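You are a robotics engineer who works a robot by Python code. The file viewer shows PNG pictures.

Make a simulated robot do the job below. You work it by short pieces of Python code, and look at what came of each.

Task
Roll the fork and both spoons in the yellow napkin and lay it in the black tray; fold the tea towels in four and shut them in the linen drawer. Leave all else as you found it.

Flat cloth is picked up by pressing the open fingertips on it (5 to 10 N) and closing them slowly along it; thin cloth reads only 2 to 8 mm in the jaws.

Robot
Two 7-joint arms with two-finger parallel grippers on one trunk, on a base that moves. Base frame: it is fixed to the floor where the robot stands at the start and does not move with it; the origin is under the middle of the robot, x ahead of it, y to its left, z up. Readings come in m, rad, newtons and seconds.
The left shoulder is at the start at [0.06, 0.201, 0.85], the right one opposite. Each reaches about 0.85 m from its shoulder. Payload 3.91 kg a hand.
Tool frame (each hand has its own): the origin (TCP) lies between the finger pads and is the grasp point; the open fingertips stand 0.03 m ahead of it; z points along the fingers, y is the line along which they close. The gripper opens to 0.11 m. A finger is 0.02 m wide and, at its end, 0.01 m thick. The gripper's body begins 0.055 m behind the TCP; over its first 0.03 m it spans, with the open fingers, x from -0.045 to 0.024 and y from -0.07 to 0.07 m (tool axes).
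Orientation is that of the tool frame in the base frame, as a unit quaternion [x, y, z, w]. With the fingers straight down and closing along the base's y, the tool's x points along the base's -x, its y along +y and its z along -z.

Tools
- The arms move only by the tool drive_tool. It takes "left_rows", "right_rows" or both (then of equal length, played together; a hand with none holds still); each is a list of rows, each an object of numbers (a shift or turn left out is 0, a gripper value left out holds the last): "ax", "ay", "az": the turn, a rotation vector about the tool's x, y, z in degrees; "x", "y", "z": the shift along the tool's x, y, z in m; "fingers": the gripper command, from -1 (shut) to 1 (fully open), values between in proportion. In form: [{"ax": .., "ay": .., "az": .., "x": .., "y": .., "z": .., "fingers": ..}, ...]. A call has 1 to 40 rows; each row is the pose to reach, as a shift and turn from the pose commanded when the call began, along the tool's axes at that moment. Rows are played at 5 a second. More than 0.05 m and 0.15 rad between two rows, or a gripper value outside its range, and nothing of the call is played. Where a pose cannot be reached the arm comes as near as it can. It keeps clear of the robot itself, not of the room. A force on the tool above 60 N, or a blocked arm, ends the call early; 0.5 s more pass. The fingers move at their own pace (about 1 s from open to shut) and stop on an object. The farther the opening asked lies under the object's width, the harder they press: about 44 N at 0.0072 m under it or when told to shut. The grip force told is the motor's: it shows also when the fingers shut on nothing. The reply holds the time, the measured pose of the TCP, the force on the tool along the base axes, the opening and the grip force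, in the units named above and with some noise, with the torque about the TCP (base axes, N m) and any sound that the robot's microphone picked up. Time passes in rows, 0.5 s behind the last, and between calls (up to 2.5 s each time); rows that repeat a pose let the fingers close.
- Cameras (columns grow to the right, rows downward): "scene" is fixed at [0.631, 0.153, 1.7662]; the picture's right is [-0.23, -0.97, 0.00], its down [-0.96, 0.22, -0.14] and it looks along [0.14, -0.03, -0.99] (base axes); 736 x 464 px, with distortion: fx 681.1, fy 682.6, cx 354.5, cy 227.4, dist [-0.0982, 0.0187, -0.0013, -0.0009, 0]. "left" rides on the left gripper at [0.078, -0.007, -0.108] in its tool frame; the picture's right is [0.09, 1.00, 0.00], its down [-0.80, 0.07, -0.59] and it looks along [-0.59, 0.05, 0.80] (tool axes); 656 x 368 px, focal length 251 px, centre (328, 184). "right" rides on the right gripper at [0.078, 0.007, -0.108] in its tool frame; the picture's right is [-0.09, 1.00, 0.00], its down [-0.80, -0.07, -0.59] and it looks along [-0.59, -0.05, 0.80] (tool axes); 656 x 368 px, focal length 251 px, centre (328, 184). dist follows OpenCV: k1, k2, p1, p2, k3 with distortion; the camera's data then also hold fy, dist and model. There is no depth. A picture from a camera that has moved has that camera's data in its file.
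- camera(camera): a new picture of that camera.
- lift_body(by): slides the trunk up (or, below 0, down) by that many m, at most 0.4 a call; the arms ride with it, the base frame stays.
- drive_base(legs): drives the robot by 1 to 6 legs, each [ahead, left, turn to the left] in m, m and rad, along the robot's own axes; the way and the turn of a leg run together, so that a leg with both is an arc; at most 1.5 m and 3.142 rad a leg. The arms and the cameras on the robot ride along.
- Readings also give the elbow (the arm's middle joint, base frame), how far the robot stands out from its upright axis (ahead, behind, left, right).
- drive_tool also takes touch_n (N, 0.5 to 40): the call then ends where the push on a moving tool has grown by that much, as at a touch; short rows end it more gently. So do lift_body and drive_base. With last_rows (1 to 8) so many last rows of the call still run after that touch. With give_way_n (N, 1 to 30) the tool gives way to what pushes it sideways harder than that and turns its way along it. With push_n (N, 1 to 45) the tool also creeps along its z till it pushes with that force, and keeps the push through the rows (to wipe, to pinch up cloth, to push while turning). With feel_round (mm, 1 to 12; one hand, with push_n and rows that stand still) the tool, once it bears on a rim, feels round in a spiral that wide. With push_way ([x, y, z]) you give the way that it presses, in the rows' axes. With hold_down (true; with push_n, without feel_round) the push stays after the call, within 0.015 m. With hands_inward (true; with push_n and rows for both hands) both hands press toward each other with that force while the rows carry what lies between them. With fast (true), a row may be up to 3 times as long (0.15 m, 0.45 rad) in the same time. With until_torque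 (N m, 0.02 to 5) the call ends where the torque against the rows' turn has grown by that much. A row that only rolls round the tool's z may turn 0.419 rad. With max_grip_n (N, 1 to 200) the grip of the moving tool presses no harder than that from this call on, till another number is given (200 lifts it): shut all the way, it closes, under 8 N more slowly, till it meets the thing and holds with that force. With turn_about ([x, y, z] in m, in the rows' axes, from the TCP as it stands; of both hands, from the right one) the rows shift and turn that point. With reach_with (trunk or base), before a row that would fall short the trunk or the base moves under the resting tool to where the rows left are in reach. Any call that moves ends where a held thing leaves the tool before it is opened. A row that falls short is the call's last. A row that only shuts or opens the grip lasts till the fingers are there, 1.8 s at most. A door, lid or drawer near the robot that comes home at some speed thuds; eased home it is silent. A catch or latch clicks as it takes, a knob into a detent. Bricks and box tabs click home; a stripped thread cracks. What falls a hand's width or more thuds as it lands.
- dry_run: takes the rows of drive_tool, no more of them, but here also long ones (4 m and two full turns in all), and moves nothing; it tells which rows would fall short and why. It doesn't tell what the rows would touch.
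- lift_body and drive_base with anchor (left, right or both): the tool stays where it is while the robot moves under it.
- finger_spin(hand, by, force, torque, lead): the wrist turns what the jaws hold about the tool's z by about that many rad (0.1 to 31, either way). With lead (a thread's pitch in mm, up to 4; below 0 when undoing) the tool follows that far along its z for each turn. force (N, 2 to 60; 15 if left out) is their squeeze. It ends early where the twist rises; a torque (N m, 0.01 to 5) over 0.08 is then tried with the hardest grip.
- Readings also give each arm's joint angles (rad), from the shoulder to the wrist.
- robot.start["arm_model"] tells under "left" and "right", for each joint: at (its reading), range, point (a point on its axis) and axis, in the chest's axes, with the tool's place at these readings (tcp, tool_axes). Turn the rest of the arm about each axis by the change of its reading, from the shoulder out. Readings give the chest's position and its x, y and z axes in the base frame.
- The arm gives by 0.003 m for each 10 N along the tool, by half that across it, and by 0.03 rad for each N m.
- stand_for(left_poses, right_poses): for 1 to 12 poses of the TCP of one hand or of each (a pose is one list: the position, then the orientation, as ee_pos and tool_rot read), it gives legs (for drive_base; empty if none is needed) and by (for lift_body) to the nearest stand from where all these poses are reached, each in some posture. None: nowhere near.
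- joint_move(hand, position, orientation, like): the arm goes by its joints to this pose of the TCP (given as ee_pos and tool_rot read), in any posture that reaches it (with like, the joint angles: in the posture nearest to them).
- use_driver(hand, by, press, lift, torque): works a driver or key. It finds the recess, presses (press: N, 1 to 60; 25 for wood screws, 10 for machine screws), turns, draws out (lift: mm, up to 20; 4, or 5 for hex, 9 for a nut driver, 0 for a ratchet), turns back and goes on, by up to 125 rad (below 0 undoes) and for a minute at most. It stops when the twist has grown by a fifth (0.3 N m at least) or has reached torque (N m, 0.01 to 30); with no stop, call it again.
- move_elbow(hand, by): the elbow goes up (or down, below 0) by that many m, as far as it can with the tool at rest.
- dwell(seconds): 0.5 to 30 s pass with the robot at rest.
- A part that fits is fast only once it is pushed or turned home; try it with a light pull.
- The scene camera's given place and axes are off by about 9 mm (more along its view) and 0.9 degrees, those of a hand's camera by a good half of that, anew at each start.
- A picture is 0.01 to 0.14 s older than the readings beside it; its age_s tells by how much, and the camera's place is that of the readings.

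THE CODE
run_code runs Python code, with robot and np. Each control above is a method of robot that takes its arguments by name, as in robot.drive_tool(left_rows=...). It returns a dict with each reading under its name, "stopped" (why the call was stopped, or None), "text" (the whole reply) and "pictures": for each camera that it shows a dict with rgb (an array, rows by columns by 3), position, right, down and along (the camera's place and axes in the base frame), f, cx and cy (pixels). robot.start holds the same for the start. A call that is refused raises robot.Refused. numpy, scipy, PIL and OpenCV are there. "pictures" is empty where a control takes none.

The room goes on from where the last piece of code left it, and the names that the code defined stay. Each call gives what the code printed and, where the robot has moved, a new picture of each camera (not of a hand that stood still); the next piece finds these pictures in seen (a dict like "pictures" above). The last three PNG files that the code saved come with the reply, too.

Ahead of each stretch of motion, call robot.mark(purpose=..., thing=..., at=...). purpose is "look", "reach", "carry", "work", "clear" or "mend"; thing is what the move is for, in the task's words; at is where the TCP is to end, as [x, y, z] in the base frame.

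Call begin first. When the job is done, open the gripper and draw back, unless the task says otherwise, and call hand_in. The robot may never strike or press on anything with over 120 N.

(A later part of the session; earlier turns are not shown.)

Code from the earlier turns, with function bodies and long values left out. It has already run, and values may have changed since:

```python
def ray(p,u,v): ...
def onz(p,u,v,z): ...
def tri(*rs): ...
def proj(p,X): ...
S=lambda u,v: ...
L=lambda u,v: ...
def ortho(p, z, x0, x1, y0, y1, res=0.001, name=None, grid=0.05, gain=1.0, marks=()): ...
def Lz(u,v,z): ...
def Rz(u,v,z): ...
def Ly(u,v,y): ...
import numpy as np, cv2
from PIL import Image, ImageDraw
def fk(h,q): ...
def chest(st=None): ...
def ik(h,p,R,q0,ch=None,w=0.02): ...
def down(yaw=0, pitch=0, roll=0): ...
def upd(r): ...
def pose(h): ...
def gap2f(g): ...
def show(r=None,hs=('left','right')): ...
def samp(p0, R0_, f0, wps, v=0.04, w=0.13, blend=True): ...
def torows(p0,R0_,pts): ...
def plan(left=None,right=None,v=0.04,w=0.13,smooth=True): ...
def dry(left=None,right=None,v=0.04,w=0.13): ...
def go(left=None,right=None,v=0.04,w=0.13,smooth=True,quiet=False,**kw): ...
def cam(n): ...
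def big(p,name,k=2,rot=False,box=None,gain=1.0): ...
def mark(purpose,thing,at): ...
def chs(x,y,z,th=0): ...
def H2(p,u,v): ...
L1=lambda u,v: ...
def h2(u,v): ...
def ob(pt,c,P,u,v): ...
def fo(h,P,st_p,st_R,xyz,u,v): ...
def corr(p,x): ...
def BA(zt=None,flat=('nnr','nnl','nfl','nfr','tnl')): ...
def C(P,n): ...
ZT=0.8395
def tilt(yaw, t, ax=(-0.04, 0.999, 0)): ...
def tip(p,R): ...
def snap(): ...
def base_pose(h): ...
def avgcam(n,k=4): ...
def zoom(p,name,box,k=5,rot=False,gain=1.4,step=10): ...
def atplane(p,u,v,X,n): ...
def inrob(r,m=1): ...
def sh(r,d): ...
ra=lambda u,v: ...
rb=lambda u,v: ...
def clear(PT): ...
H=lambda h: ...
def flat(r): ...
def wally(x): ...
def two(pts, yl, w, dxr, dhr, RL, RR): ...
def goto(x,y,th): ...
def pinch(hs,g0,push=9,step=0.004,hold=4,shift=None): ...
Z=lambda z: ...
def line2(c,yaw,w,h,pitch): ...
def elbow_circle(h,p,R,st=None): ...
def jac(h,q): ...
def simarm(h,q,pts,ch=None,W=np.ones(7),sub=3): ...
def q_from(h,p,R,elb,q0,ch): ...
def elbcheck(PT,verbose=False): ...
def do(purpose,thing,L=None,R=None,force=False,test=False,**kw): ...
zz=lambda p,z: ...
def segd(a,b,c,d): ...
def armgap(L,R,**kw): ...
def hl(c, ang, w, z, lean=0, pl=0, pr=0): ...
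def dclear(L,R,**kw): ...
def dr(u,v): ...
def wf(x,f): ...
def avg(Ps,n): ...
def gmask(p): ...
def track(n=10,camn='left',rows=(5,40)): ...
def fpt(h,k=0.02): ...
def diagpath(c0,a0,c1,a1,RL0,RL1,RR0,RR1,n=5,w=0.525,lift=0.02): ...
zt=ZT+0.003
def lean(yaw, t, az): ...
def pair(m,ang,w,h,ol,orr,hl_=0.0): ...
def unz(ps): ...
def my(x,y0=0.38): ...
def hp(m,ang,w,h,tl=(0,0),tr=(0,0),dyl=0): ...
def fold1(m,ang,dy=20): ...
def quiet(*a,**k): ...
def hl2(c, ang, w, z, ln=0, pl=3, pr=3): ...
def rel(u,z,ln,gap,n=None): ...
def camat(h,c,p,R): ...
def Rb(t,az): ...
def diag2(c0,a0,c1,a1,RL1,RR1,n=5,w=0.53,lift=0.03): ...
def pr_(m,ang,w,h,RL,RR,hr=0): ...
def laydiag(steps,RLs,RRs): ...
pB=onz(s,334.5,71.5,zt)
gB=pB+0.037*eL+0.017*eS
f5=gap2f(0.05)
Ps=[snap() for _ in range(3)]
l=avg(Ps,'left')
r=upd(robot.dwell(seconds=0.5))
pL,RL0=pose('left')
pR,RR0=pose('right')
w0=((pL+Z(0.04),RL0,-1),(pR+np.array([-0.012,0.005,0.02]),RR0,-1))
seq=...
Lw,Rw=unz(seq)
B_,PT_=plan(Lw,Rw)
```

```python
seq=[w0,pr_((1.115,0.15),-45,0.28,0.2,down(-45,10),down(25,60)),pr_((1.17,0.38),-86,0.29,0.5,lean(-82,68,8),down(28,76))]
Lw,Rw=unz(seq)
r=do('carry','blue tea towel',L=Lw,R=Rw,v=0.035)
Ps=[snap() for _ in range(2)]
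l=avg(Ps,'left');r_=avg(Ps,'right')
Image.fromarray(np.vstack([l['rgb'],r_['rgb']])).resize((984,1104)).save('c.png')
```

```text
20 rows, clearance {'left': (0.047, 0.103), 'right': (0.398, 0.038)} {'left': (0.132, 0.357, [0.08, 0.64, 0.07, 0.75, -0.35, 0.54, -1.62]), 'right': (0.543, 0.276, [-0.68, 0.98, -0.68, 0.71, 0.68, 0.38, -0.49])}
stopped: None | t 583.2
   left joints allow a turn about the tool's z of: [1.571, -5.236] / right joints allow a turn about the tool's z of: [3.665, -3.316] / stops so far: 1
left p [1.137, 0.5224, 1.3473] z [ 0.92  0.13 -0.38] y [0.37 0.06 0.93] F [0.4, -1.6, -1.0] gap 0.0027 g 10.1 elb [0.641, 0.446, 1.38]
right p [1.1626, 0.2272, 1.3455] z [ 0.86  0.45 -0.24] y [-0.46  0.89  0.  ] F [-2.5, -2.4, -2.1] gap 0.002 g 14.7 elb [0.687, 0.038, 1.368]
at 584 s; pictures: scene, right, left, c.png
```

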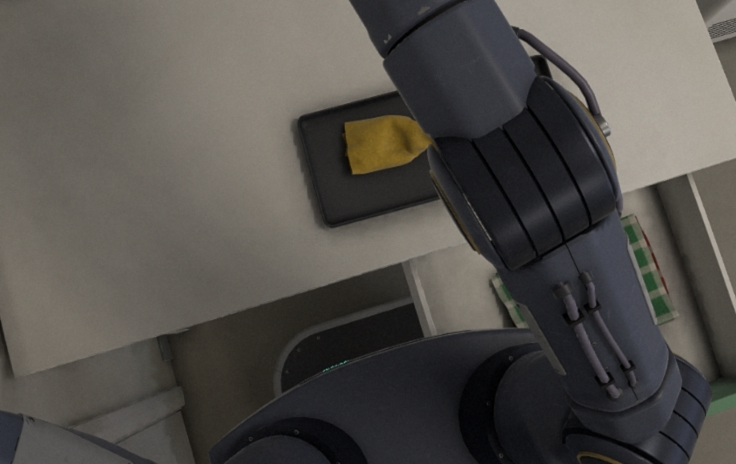

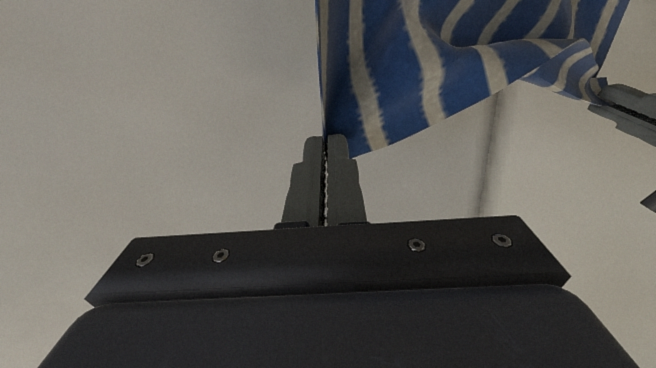

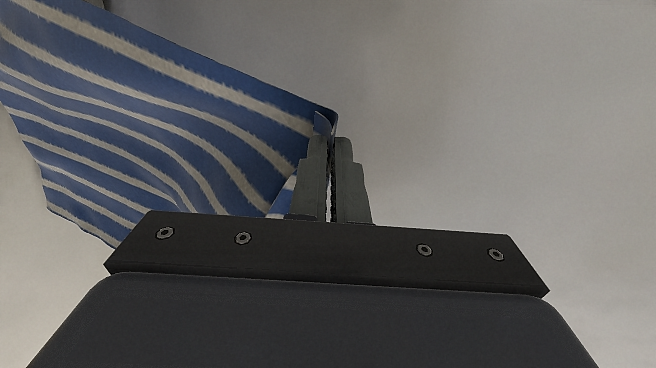

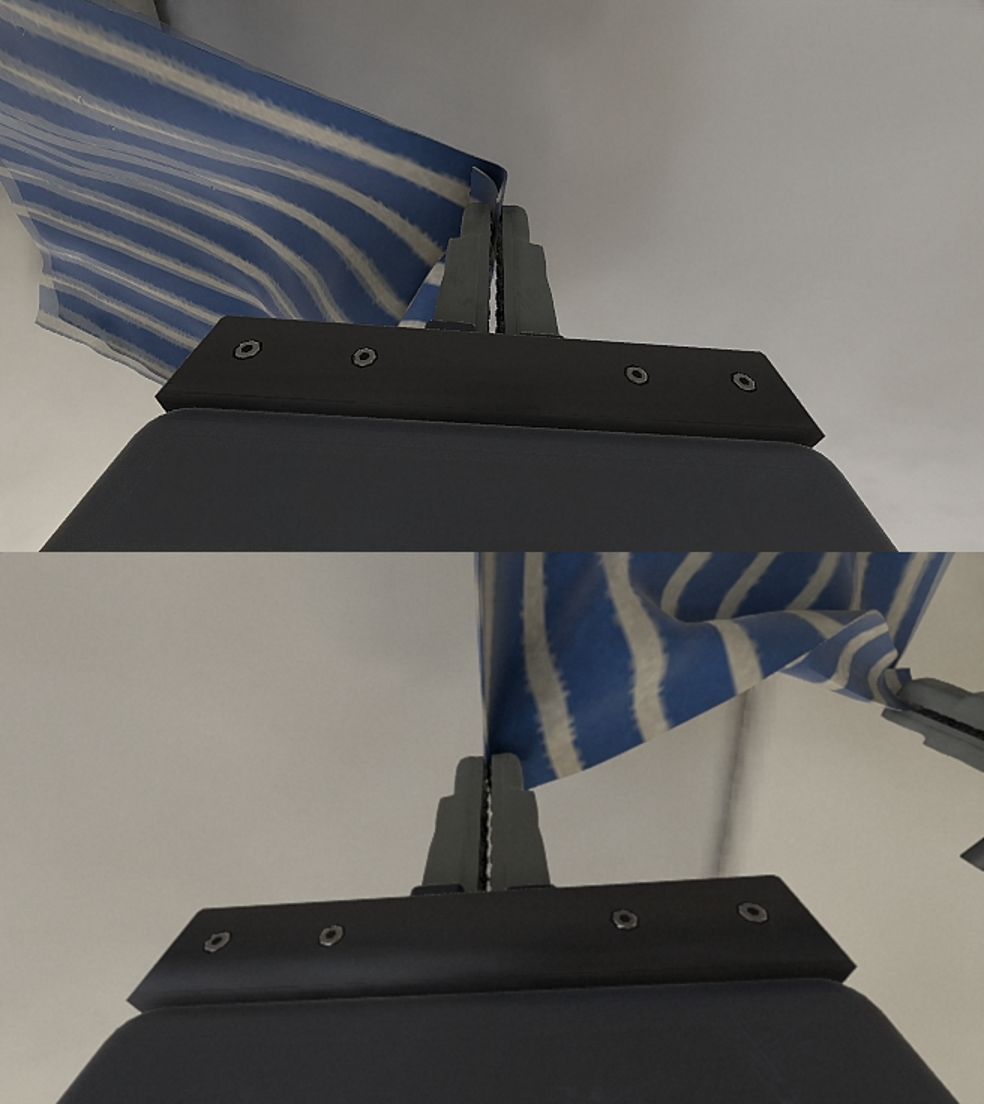

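```python
pR,RR0=base_pose('right')
d=np.array([np.cos(np.radians(-86)),np.sin(np.radians(-86)),0])
r=do('work','blue tea towel',R=[(pR+d*0.045,RR0,-1,12)],touch_n=1.5)
print(np.linalg.norm(fpt('left',0.025)-fpt('right',0.022)))
r=upd(robot.dwell(seconds=2));show(r)
```

```text
12 rows, clearance {'right': (0.4, 0.429)} {'right': (0.542, 0.468, [-0.61, 0.89, -0.59, 0.8, 0.72, 0.36, -0.64])}
stopped: stopped in row 11 (right hand): the force on the tool changed by as much as was asked; the commanded pose now lies on the row's line, as far along as the tool got | t 589.0
   right joints allow a turn about the tool's z of: [3.84, -3.316] / stops so far: 1 / stopped in row 11 (right hand): the force on the tool changed by as much as was asked; the commanded pose now lies on the row's line, as far along as the tool got
right p [1.1656, 0.1956, 1.3451] z [ 0.86  0.45 -0.24] y [-0.47  0.88  0.  ] F [-2.9, -1.4, -1.8] gap 0.002 g 14.5 elb [0.687, 0.013, 1.378]
0.3202152142526401
stopped: None | t 591.0
   stops so far: 1
left p [1.1371, 0.5215, 1.347] z [ 0.92  0.13 -0.38] y [0.37 0.06 0.93] F [0.8, -2.5, -1.0] gap 0.0027 g 10.8 elb [0.64, 0.446, 1.38]
right p [1.1656, 0.1954, 1.3452] z [ 0.86  0.45 -0.24] y [-0.46  0.89  0.  ] F [-3.0, -1.5, -1.8] gap 0.002 g 14.7 elb [0.687, 0.013, 1.378]
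at 591 s; pictures: scene, right
```

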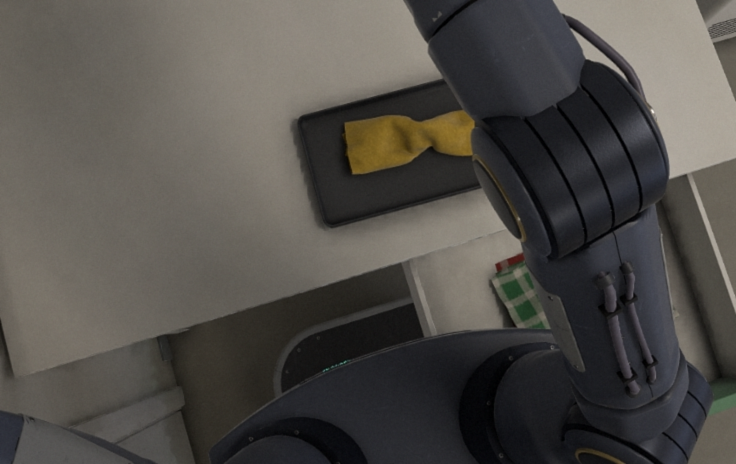

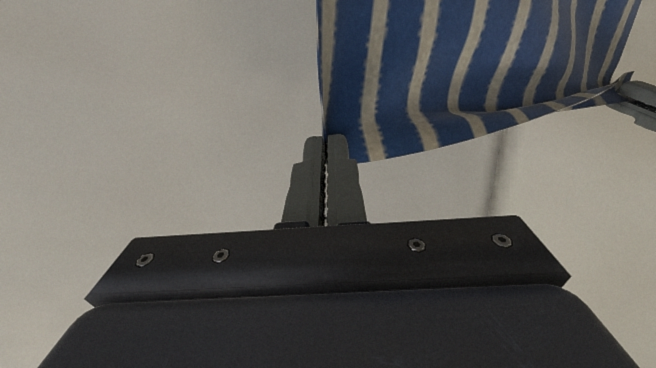

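```python
Ps=[snap() for _ in range(3)]
l=avg(Ps,'left');r_=avg(Ps,'right')
big(l,'a.png',2,gain=1.3);big(r_,'b.png',2,gain=1.3)
ortho(l,zt,0.95,1.4,0.0,0.65,0.001,'c.png',gain=1.4)
print(fpt('left',0.025),fpt('right',0.022))
```

```text
[1.16   0.5246 1.3375] [1.1845 0.2053 1.3398]
at 591 s; pictures: a.png, b.png, c.png
```

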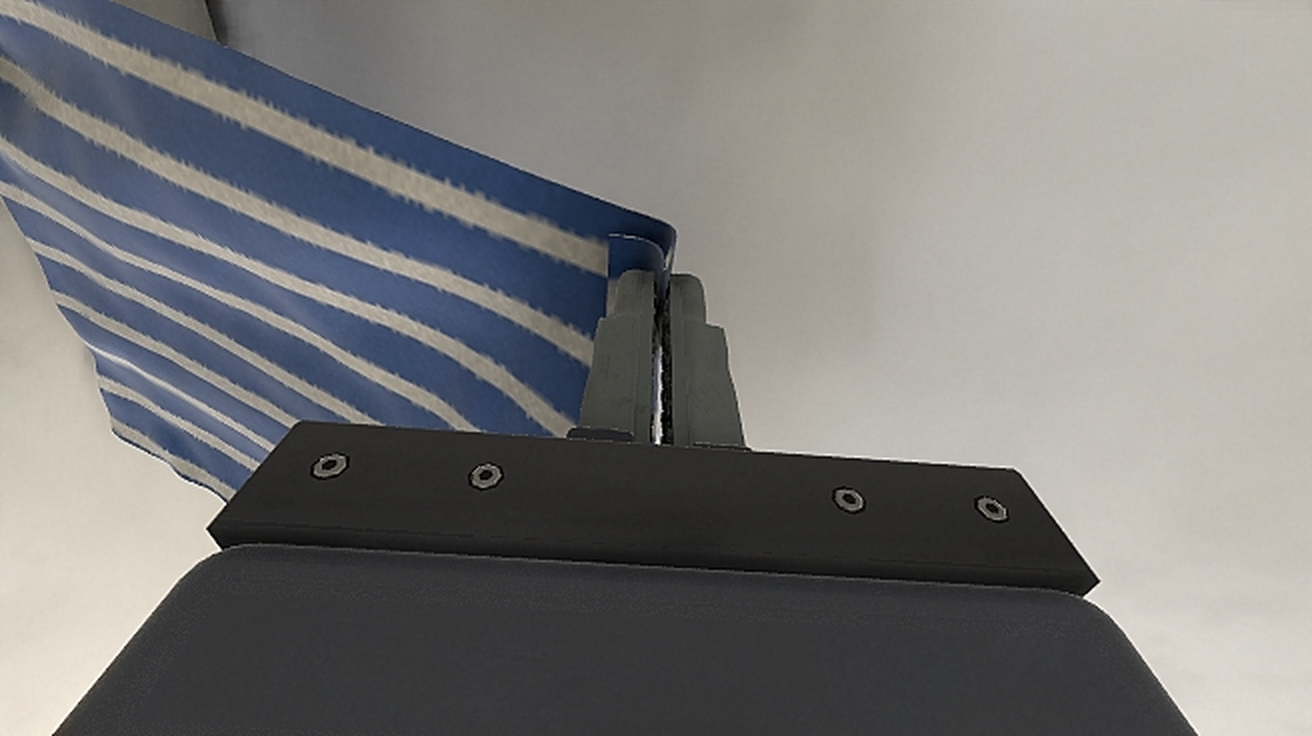

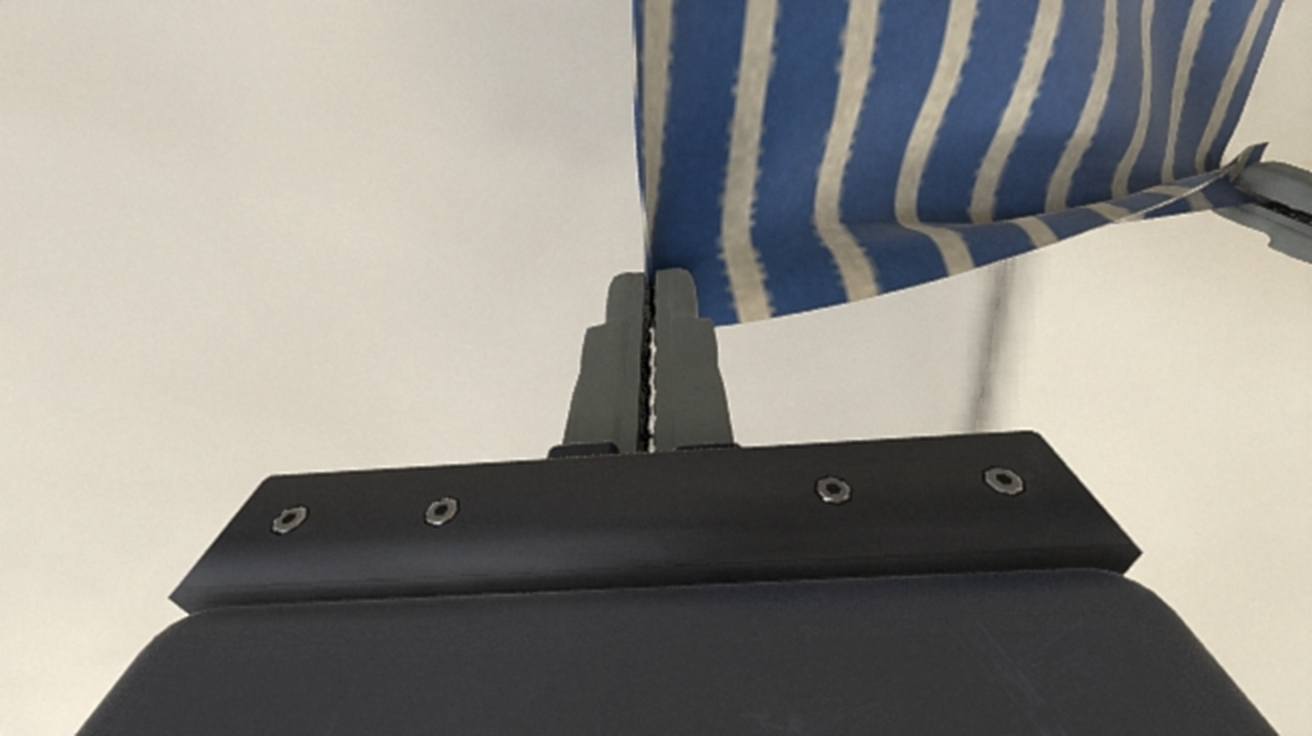

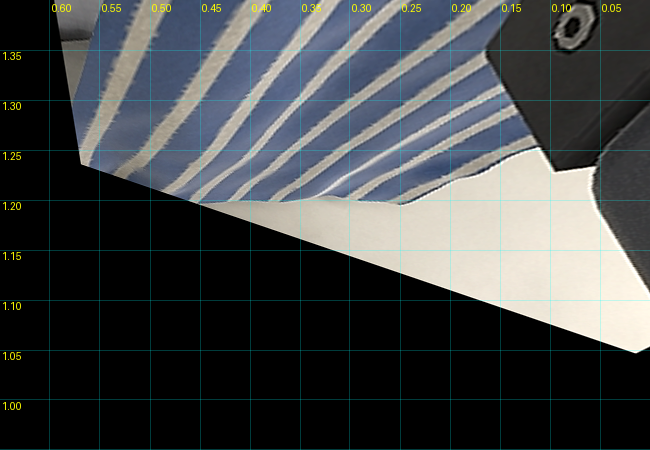

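```python
def Tl(ln,az): return lean(0,ln,az)@down(0).T
for ln in (0,15):
    seq=[pr_((1.165,0.368),-86,0.316,0.462,lean(-82,64,8),down(30,75),0.025),
     pr_((1.09,0.368),-87,0.316,0.405,lean(-83,50,10),down(37,70),0.028),
     pr_((0.94,0.368),-90,0.315,0.235,lean(-85,19,25),Tl(ln/2,0)@down(57,58),0.02),
     pr_((0.735,0.368),-93,0.313,0.02,lean(-88,10,140),Tl(ln,0)@down(84,42),0.008)]
    Lw,Rw=unz(seq)
    quiet('carry','blue tea towel',L=Lw,R=Rw,v=0.03)
    print(armgap(Lw,Rw,v=0.03).min())
    B_,PT_=plan(Lw,Rw,0.03)
    print([round(float(np.linalg.norm(a[0]+a[1][:,2]*0.025-b[0]-b[1][:,2]*0.022)),3) for a,b in zip(PT_['left'],PT_['right'])])
```

```text
25 rows: every row is in reach {'left': (0.028, 0.083), 'right': (0.426, 0.044)} {'left': (0.1, 0.467, [0.24, 0.64, -0.25, 1.94, -0.63, 0.58, -1.49]), 'right': (0.569, 0.343, [0.19, 1.14, 0.55, 2.24, 0.38, -0.33, -1.77])}
0.345
[0.318, 0.317, 0.317, 0.317, 0.317, 0.317, 0.317, 0.317, 0.316, 0.316, 0.316, 0.316, 0.316, 0.316, 0.315, 0.315, 0.314, 0.314, 0.314, 0.313, 0.313, 0.313, 0.313, 0.313, 0.313]
25 rows: every row is in reach {'left': (0.028, 0.083), 'right': (0.426, 0.039)} {'left': (0.1, 0.467, [0.24, 0.64, -0.25, 1.94, -0.63, 0.58, -1.49]), 'right': (0.569, 0.328, [0.14, 1.21, 0.51, 2.34, 0.14, -0.69, -1.7])}
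0.345
[0.318, 0.317, 0.317, 0.317, 0.317, 0.317, 0.317, 0.317, 0.316, 0.316, 0.316, 0.316, 0.316, 0.316, 0.315, 0.315, 0.314, 0.314, 0.314, 0.314, 0.313, 0.313, 0.313, 0.313, 0.313]
at 591 s; pictures: scene
```

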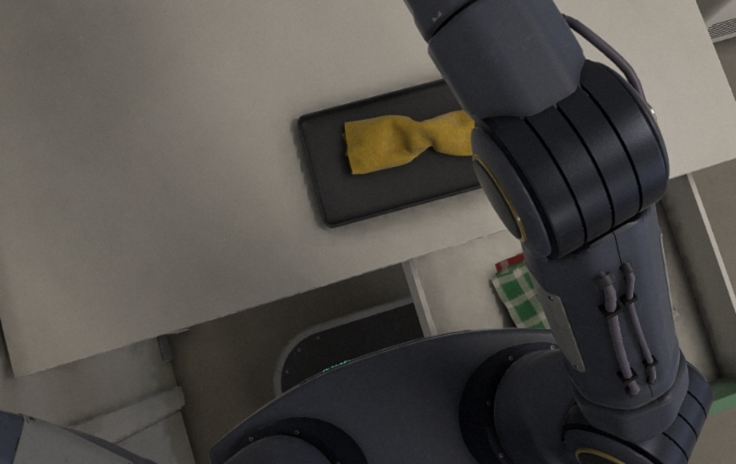

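```python
ln=12
seq=[pr_((1.165,0.368),-86,0.316,0.462,lean(-82,64,8),down(30,75),0.025),
     pr_((1.09,0.368),-87,0.316,0.405,lean(-83,50,10),down(37,70),0.028),
     pr_((1.04,0.368),-88,0.316,0.35,lean(-83.5,40,13),down(43,66),0.026),
     pr_((0.94,0.368),-90,0.315,0.235,lean(-85,19,25),Tl(ln/2,0)@down(57,58),0.02),
     pr_((0.735,0.368),-93,0.313,0.02,lean(-88,10,140),Tl(ln,0)@down(84,42),0.008)]
Lw,Rw=unz(seq[:3])
r=do('carry','blue tea towel',L=Lw,R=Rw,v=0.03)
Ps=[snap() for _ in range(2)]
l=avg(Ps,'left');r_=avg(Ps,'right')
ortho(l,zt,0.9,1.35,0.05,0.65,0.0008,'c.png',gain=1.4)
```

```text
9 rows, clearance {'left': (0.043, 0.364), 'right': (0.426, 0.33)} {'left': (0.122, 0.479, [0.09, 0.43, -0.02, 1.25, -0.43, 0.73, -1.55]), 'right': (0.569, 0.48, [-0.38, 0.58, 0.01, 1.51, 0.78, 0.14, -1.19])}
stopped: None | t 593.3
   left joints allow a turn about the tool's z of: [1.571, -5.411] / right joints allow a turn about the tool's z of: [4.538, -3.491] / stops so far: 1
left p [1.0188, 0.5228, 1.2091] z [ 0.63  0.15 -0.76] y [0.77 0.06 0.64] F [0.5, -1.2, -0.8] gap 0.0027 g 10.3 elb [0.581, 0.45, 1.414]
right p [1.0295, 0.1952, 1.2244] z [ 0.67  0.62 -0.41] y [-0.69  0.73 -0.  ] F [-2.7, -1.7, -2.5] gap 0.002 g 14.2 elb [0.652, -0.103, 1.418]
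at 594 s; pictures: scene, right, left, c.png
```

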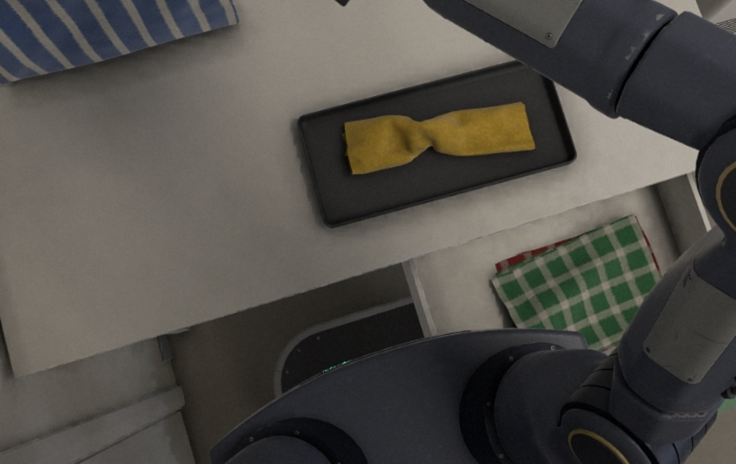

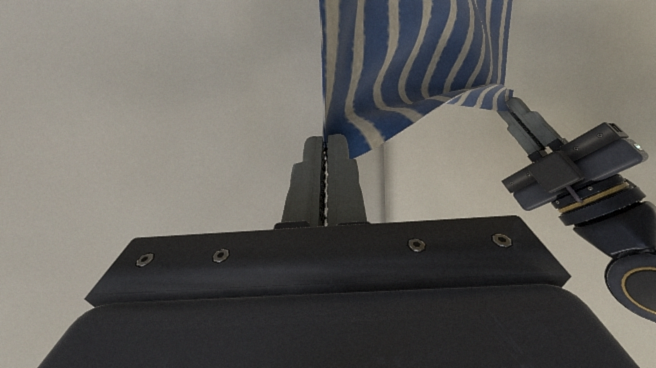

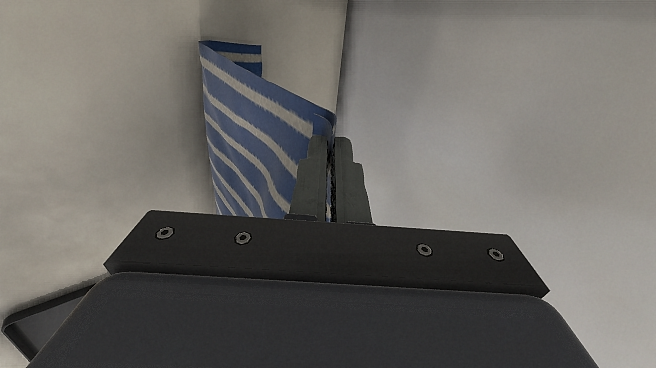

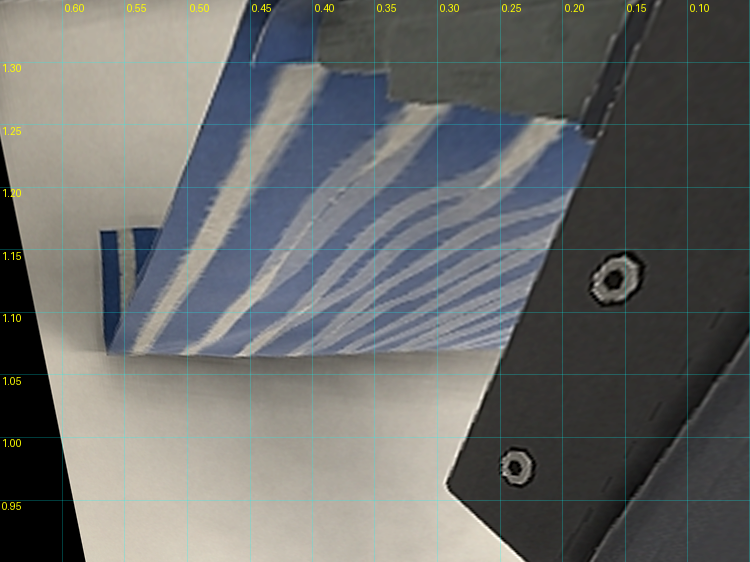

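```python
seq2=[pr_((0.94,0.372),-90,0.315,0.235,lean(-85,19,25),Tl(ln/2,0)@down(57,58),0.02),
     pr_((0.735,0.370),-93,0.314,0.02,lean(-88,10,140),Tl(ln,0)@down(84,42),0.008)]
Lw,Rw=unz(seq2)
r=do('carry','blue tea towel',L=Lw,R=Rw,v=0.03)
Ps=[snap() for _ in range(2)]
s=avg(Ps,'scene')
ortho(s,zt,0.62,1.25,0.05,0.65,0.0008,'c.png',gain=1.5)
```

```text
17 rows, clearance {'left': (0.026, 0.083), 'right': (0.431, 0.04)} {'left': (0.099, 0.466, [0.25, 0.64, -0.25, 1.93, -0.63, 0.59, -1.5]), 'right': (0.697, 0.333, [0.14, 1.19, 0.52, 2.32, 0.17, -0.62, -1.69])}
stopped: None | t 599.5
   left joints allow a turn about the tool's z of: [1.745, -5.934] / right joints allow a turn about the tool's z of: [6.109, -3.316] / stops so far: 1
left p [0.7475, 0.5224, 0.8843] z [-0.13  0.11 -0.99] y [ 0.99  0.04 -0.13] F [-0.1, -0.8, -0.6] gap 0.0027 g 10.3 elb [0.634, 0.477, 1.366]
right p [0.722, 0.2007, 0.8845] z [ 0.22  0.67 -0.71] y [-0.97  0.11 -0.2 ] F [-1.9, -1.0, -1.9] gap 0.002 g 15.2 elb [0.794, -0.147, 1.228]
at 599 s; pictures: scene, right, left, c.png
```

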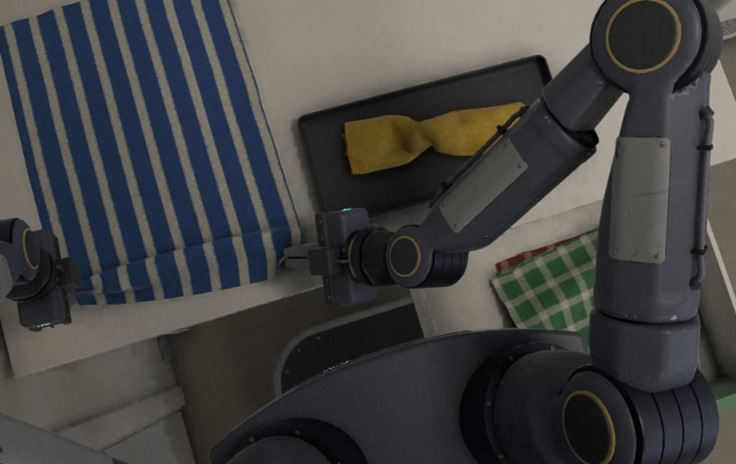

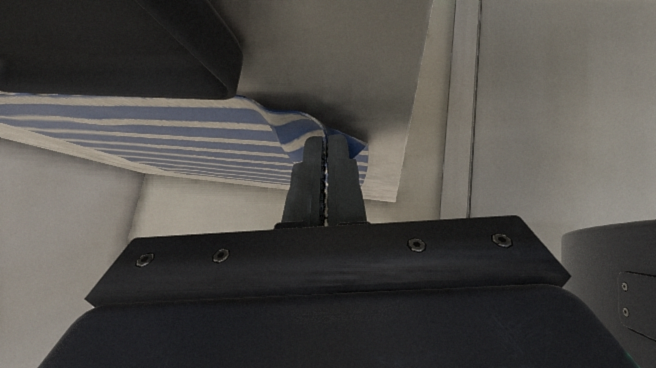

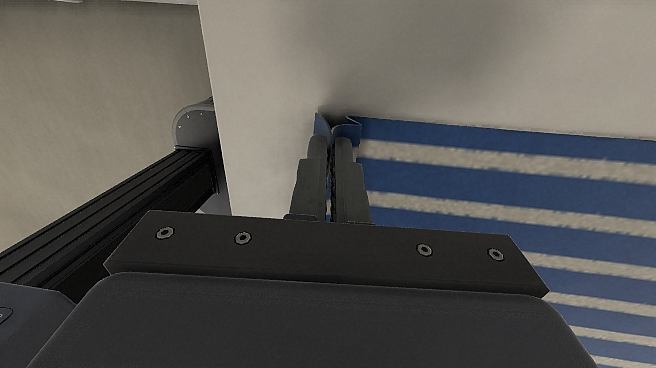

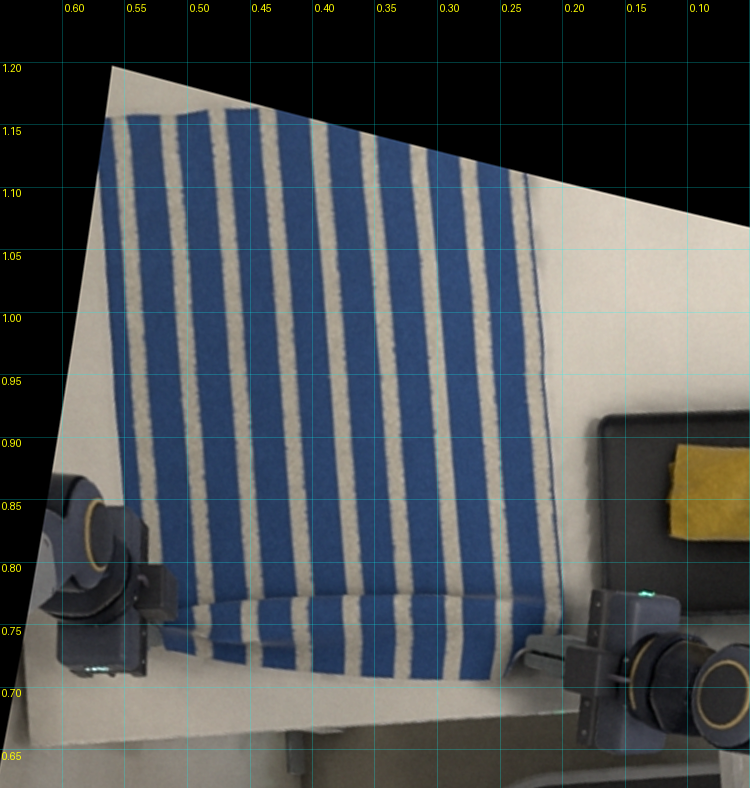

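```python
a,b=pr_((0.716,0.368),-92.5,0.314,0.016,lean(-88,10,130),Tl(ln,0)@down(84,42),0.008)
quiet('carry','blue tea towel',L=[a],R=[b],v=0.01)
r=do('carry','blue tea towel',L=[a],R=[b],v=0.01)
f4=gap2f(0.04)
Lw=[(a[0]+np.array([-0.012,0,0.003]),a[1],f4,3),(a[0]+np.array([-0.014,-0.005,0.05]),a[1],f5,2)]
Rw=[(b[0]+np.array([-0.004,-0.004,0.003]),b[1],gap2f(0.03),3),(b[0]+np.array([-0.006,-0.03,0.045]),b[1],gap2f(0.04),2)]
r=do('clear','blue tea towel',L=Lw,R=Rw)
Ps=[snap() for _ in range(3)]
s=avg(Ps,'scene')
ortho(s,zt,0.62,1.25,0.05,0.65,0.0008,'c.png',gain=1.5)
```

```text
3 rows: every row is in reach {'left': (0.028, 0.08), 'right': (0.431, 0.036)} {'left': (0.099, 0.468, [0.23, 0.62, -0.3, 2.02, -0.7, 0.49, -1.43]), 'right': (0.73, 0.315, [0.16, 1.24, 0.54, 2.36, 0.18, -0.7, -1.73])}
3 rows, clearance {'left': (0.028, 0.08), 'right': (0.431, 0.036)} {'left': (0.099, 0.468, [0.23, 0.62, -0.3, 2.02, -0.7, 0.49, -1.43]), 'right': (0.73, 0.315, [0.16, 1.24, 0.54, 2.36, 0.18, -0.7, -1.73])}
stopped: None | t 601.0
   left joints allow a turn about the tool's z of: [1.92, -6.109] / right joints allow a turn about the tool's z of: [0.873, -3.316] / stops so far: 1
left p [0.7255, 0.5206, 0.88] z [-0.12  0.13 -0.98] y [ 0.99  0.04 -0.11] F [-0.1, -0.8, -0.3] gap 0.0027 g 10.6 elb [0.632, 0.471, 1.372]
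right p [0.7051, 0.1961, 0.8788] z [ 0.22  0.67 -0.71] y [-0.97  0.11 -0.2 ] F [-1.5, -0.8, -2.2] gap 0.002 g 14.1 elb [0.798, -0.144, 1.216]
5 rows, clearance {'left': (0.029, 0.08), 'right': (0.434, 0.037)} {'left': (0.103, 0.473, [0.2, 0.45, -0.28, 2.08, -0.67, 0.61, -1.48]), 'right': (0.73, 0.317, [0.21, 1.02, 0.59, 2.48, 0.24, -0.61, -1.71])}
stopped: None | t 602.6
   left joints allow a turn about the tool's z of: [1.745, -6.109] / right joints allow a turn about the tool's z of: [0.698, -3.316] / stops so far: 1
left p [0.7114, 0.5171, 0.9298] z [-0.11  0.13 -0.99] y [ 0.99  0.04 -0.11] F [-0.3, -0.8, -0.8] gap 0.0498 g 0.1 elb [0.583, 0.465, 1.405]
right p [0.6985, 0.1669, 0.9234] z [ 0.22  0.67 -0.71] y [-0.97  0.1  -0.21] F [-1.8, -0.9, -2.1] gap 0.04 g 0.1 elb [0.769, -0.179, 1.271]
at 603 s; pictures: scene, right, left, c.png
```

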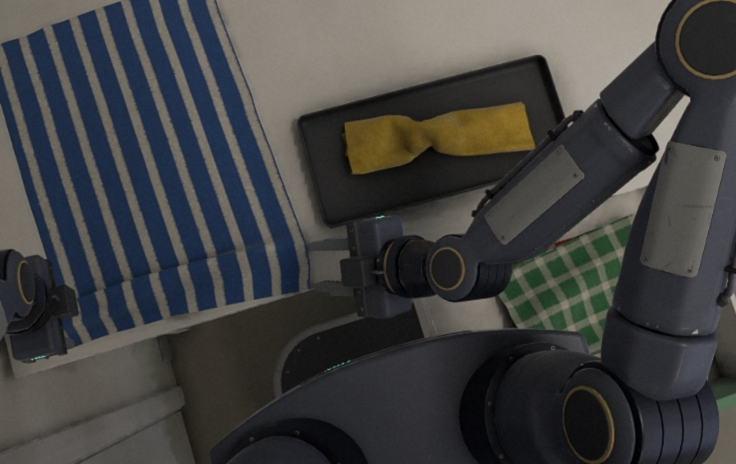

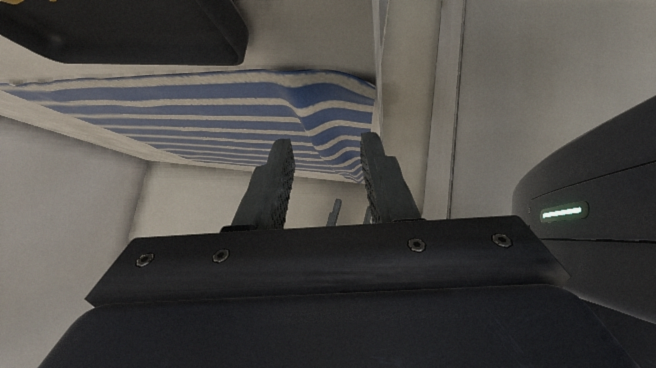

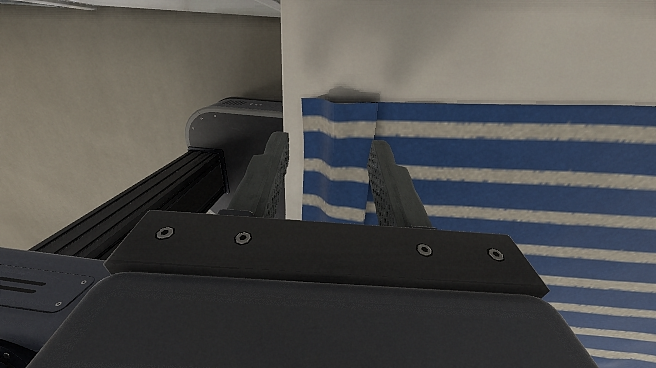

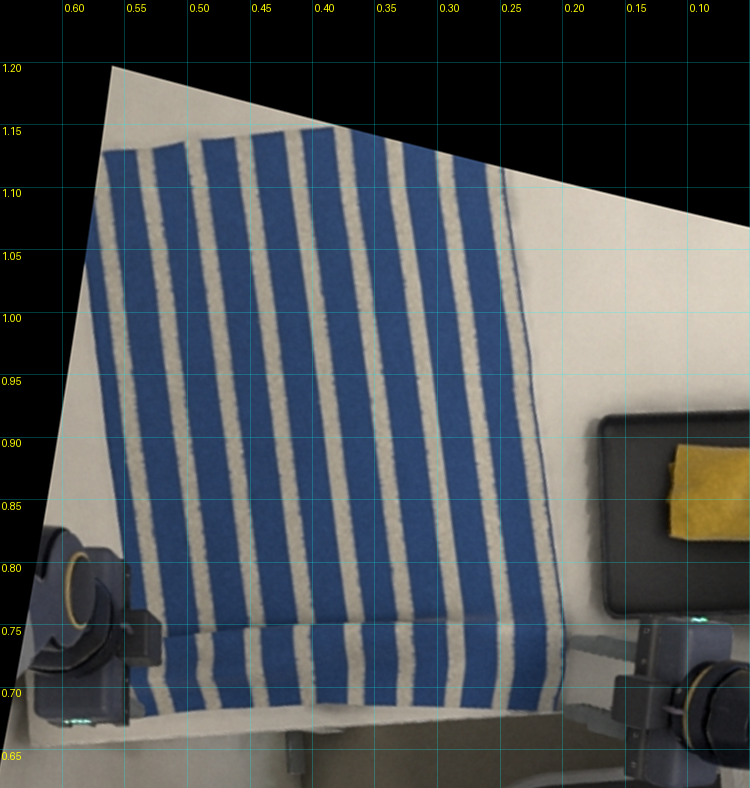

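```python
l=avg(Ps,'left');r_=avg(Ps,'right')
zoom(l,'a.png',(270,70,430,230),6,gain=1.5)
zoom(r_,'b.png',(230,50,410,200),6,gain=1.5)
zoom(s,'c.png',(40,200,330,360),4,gain=1.7)
print(l['position'],r_['position'])
```

```text
[0.7161 0.5793 1.0477] [0.6746 0.0436 0.946 ]
at 603 s; pictures: a.png, b.png, c.png
```

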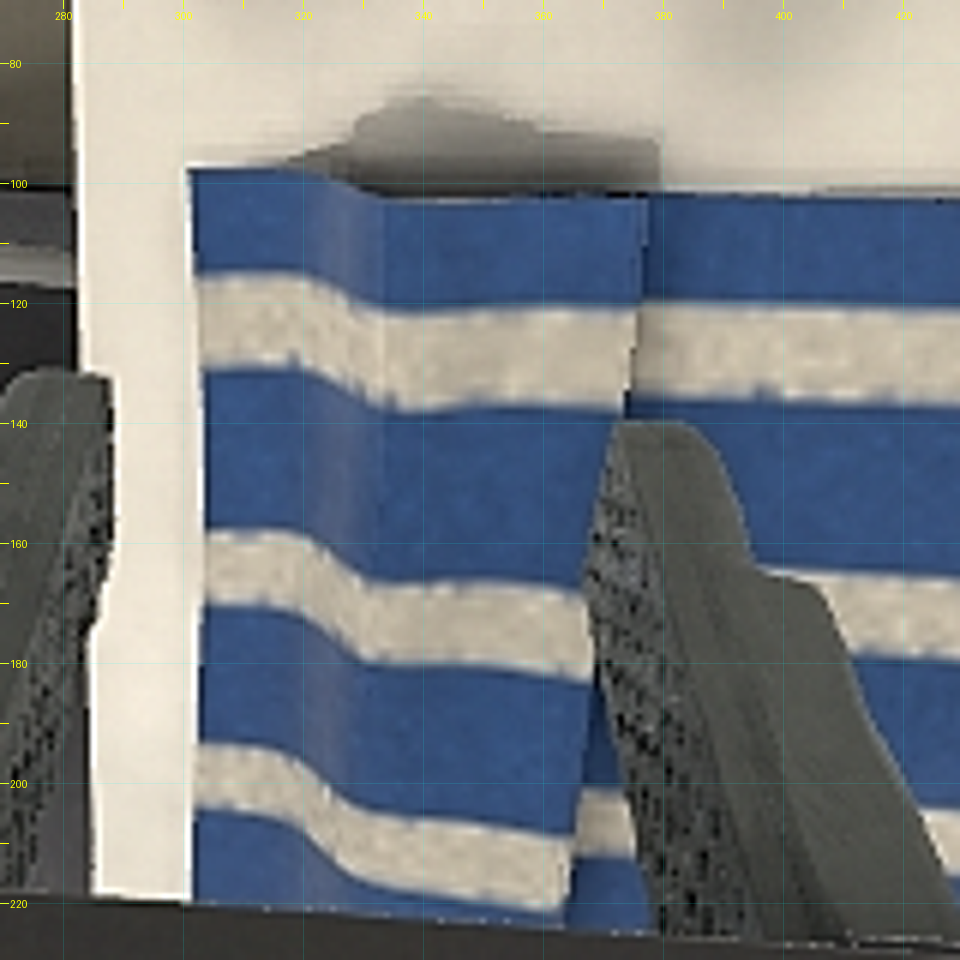

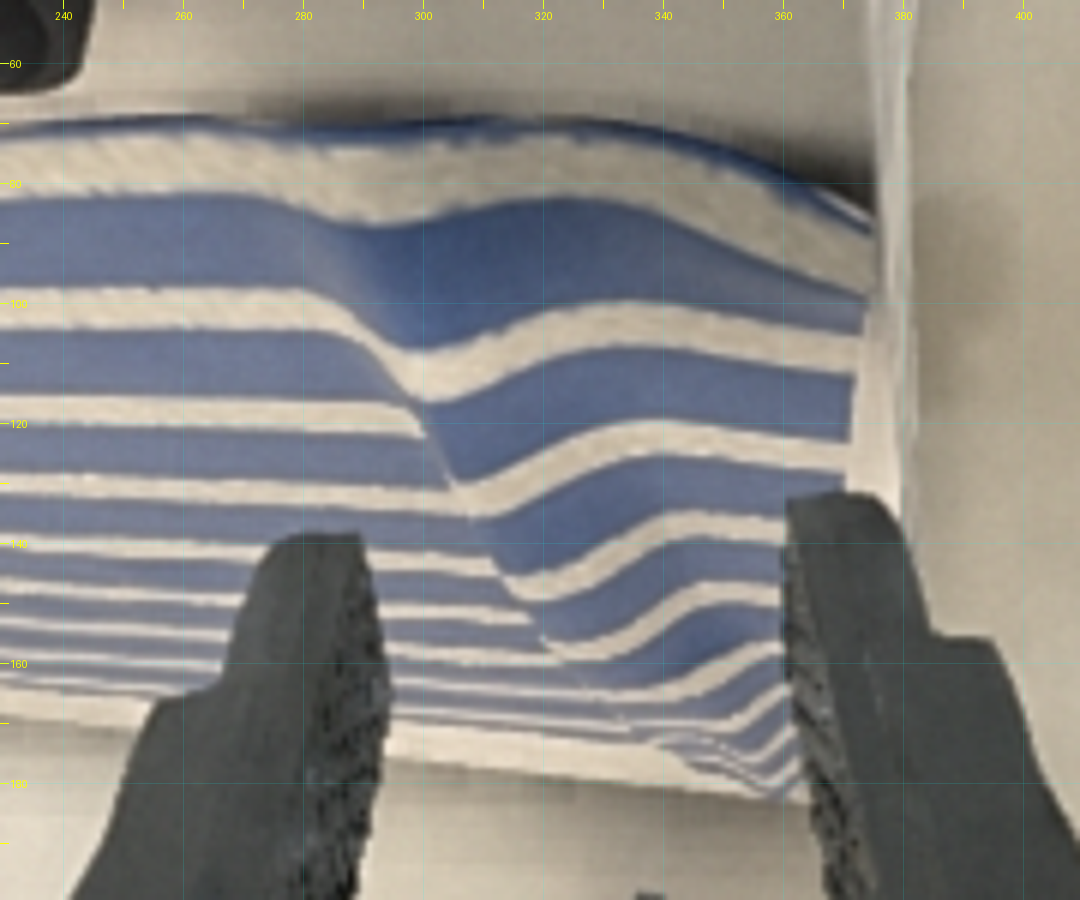

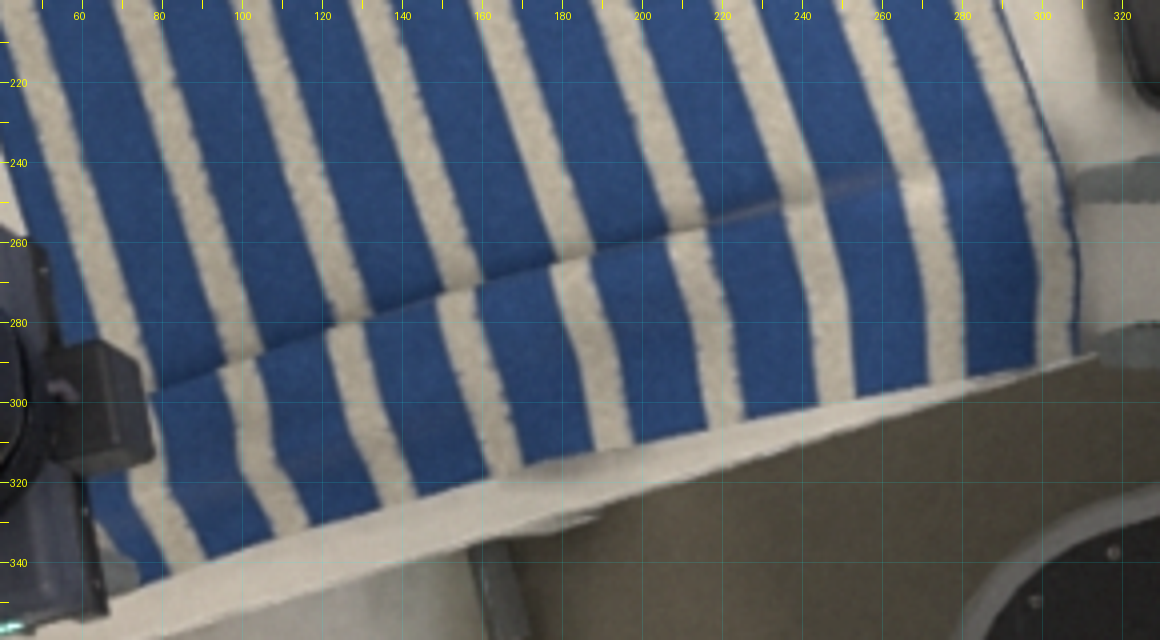

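```python
gL=np.array([0.886,0.546]);gR=np.array([0.917,0.239])
RLp=down(-82.7,-10);RRp=down(97.3,0)
Lw=[(tip(np.r_[0.80,0.53,ZT+0.085],lean(-85,10,110)),lean(-85,10,110),f5),(tip(np.r_[gL,ZT+0.075],RLp),RLp,f5)]
Rw=[(np.r_[0.79,0.20,H(0.095)],Tl(5,0)@down(90,22),f5),(np.r_[gR,H(0.085)],RRp,f5)]
r=do('reach','blue tea towel',L=Lw,R=Rw)
Ps=[snap() for _ in range(3)]
s=avg(Ps,'scene');l=avg(Ps,'left');r_=avg(Ps,'right')
ortho(l,zt,0.62,1.22,0.4,0.66,0.0006,'a.png',gain=1.5,marks=[gL])
ortho(r_,zt,0.62,1.22,0.12,0.38,0.0006,'b.png',gain=1.5,marks=[gR])
```

```text
8 rows, clearance {'left': (0.024, 0.136), 'right': (0.359, 0.103)} {'left': (0.109, 0.454, [0.18, 0.73, -0.18, 1.49, -0.53, 0.85, -1.48]), 'right': (0.444, 0.414, [-0.89, 1.26, -0.68, 1.17, 0.41, 1.06, -1.3])}
stopped: None | t 604.9
   left joints allow a turn about the tool's z of: [1.745, -5.061] / right joints allow a turn about the tool's z of: [4.538, -2.269] / stops so far: 1
left p [0.8862, 0.5404, 0.9449] z [-0.02  0.17 -0.98] y [0.99 0.12 0.  ] F [-0.2, -0.7, -0.4] gap 0.0498 g 0.1 elb [0.659, 0.461, 1.356]
right p [0.9163, 0.2379, 0.9557] z [-0. -0. -1.] y [-0.99 -0.12  0.  ] F [0.7, -0.1, 0.1] gap 0.05 g 0.0 elb [0.667, 0.129, 1.318]
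at 605 s; pictures: scene, right, left, a.png, b.png
```

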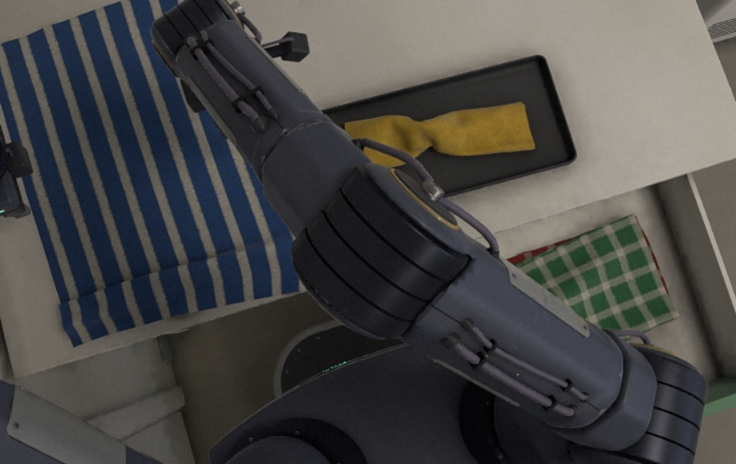

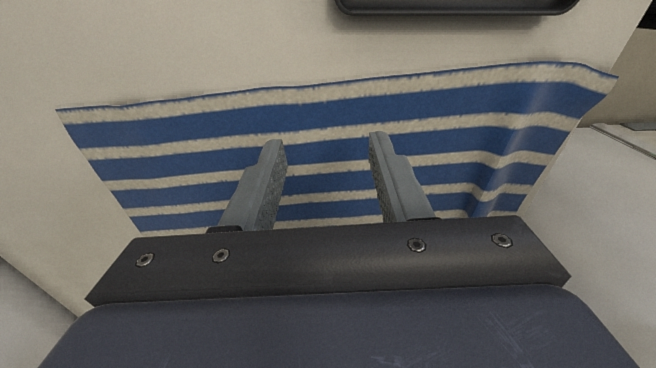

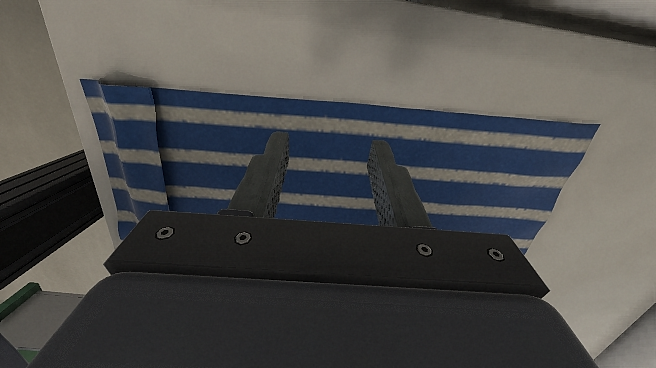

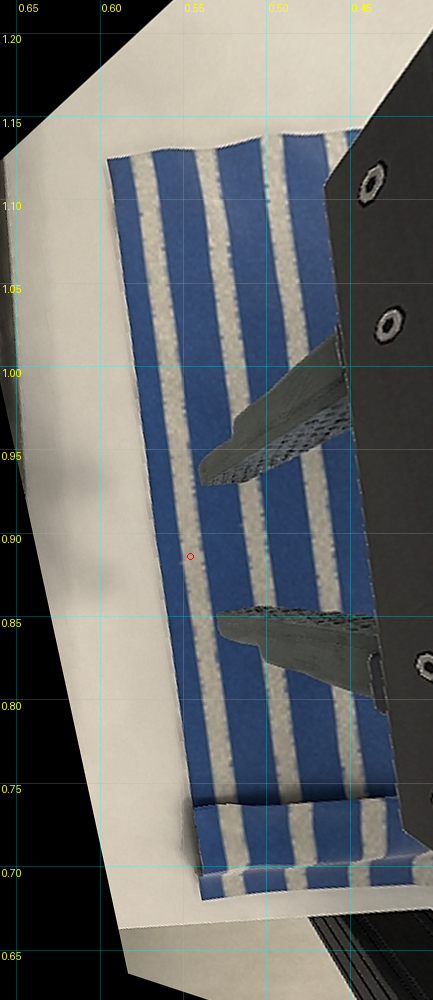

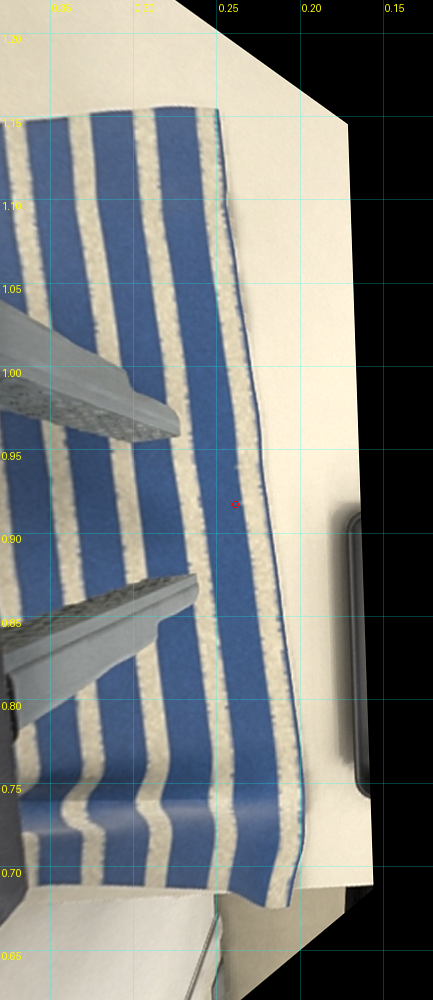

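```python
gL=np.array([0.892,0.548]);gR=np.array([0.917,0.2385])
r=do('reach','blue tea towel',L=[(tip(np.r_[gL,ZT+0.006],RLp),RLp,f5,4)],R=[(np.r_[gR,H(0.004)],RRp,f5,4)])
if r is not None:
    mark('work','blue tea towel',np.r_[gL,H(0)])
    r=pinch(['left','right'],0.05)
    r=upd(robot.dwell(seconds=0.5));show(r)
```

```text
4 rows, clearance {'left': (0.023, 0.08), 'right': (0.36, 0.087)} {'left': (0.111, 0.412, [0.22, 0.88, -0.19, 1.46, -0.55, 0.72, -1.44]), 'right': (0.435, 0.372, [-0.82, 1.38, -0.61, 1.17, 0.41, 0.9, -1.3])}
stopped: None | t 606.7
   left joints allow a turn about the tool's z of: [1.745, -5.061] / right joints allow a turn about the tool's z of: [4.538, -2.269] / stops so far: 1
left p [0.8933, 0.5435, 0.875] z [-0.02  0.17 -0.98] y [ 0.99  0.13 -0.  ] F [-0.3, -0.8, -0.7] gap 0.0498 g 0.0 elb [0.695, 0.463, 1.314]
right p [0.9177, 0.2393, 0.8732] z [ 0.01  0.   -1.  ] y [-0.99 -0.13 -0.01] F [0.6, -0.5, 0.0] gap 0.05 g 0.0 elb [0.69, 0.141, 1.274]
stopped: None | t 618.5
   left joints allow a turn about the tool's z of: [1.745, -5.061] / right joints allow a turn about the tool's z of: [4.538, -2.269] / stops so far: 1
left p [0.8935, 0.5444, 0.8725] z [-0.02  0.17 -0.98] y [0.99 0.13 0.  ] F [0.5, -1.7, 8.7] gap 0.003 g 9.2 elb [0.697, 0.465, 1.311]
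right p [0.9182, 0.2395, 0.8715] z [ 0.01  0.   -1.  ] y [-0.99 -0.13 -0.01] F [-0.3, 0.3, 9.6] gap 0.0027 g 15.6 elb [0.693, 0.139, 1.273]
stopped: None | t 619.0
   stops so far: 1
left p [0.8935, 0.5444, 0.8725] z [-0.02  0.17 -0.98] y [0.99 0.13 0.  ] F [0.4, -1.6, 8.1] gap 0.003 g 8.8 elb [0.697, 0.465, 1.311]
right p [0.9182, 0.2396, 0.8715] z [ 0.01  0.   -1.  ] y [-0.99 -0.13 -0.01] F [-0.5, 0.2, 10.0] gap 0.0027 g 15.5 elb [0.693, 0.139, 1.273]
at 619 s; pictures: scene, right, left
```

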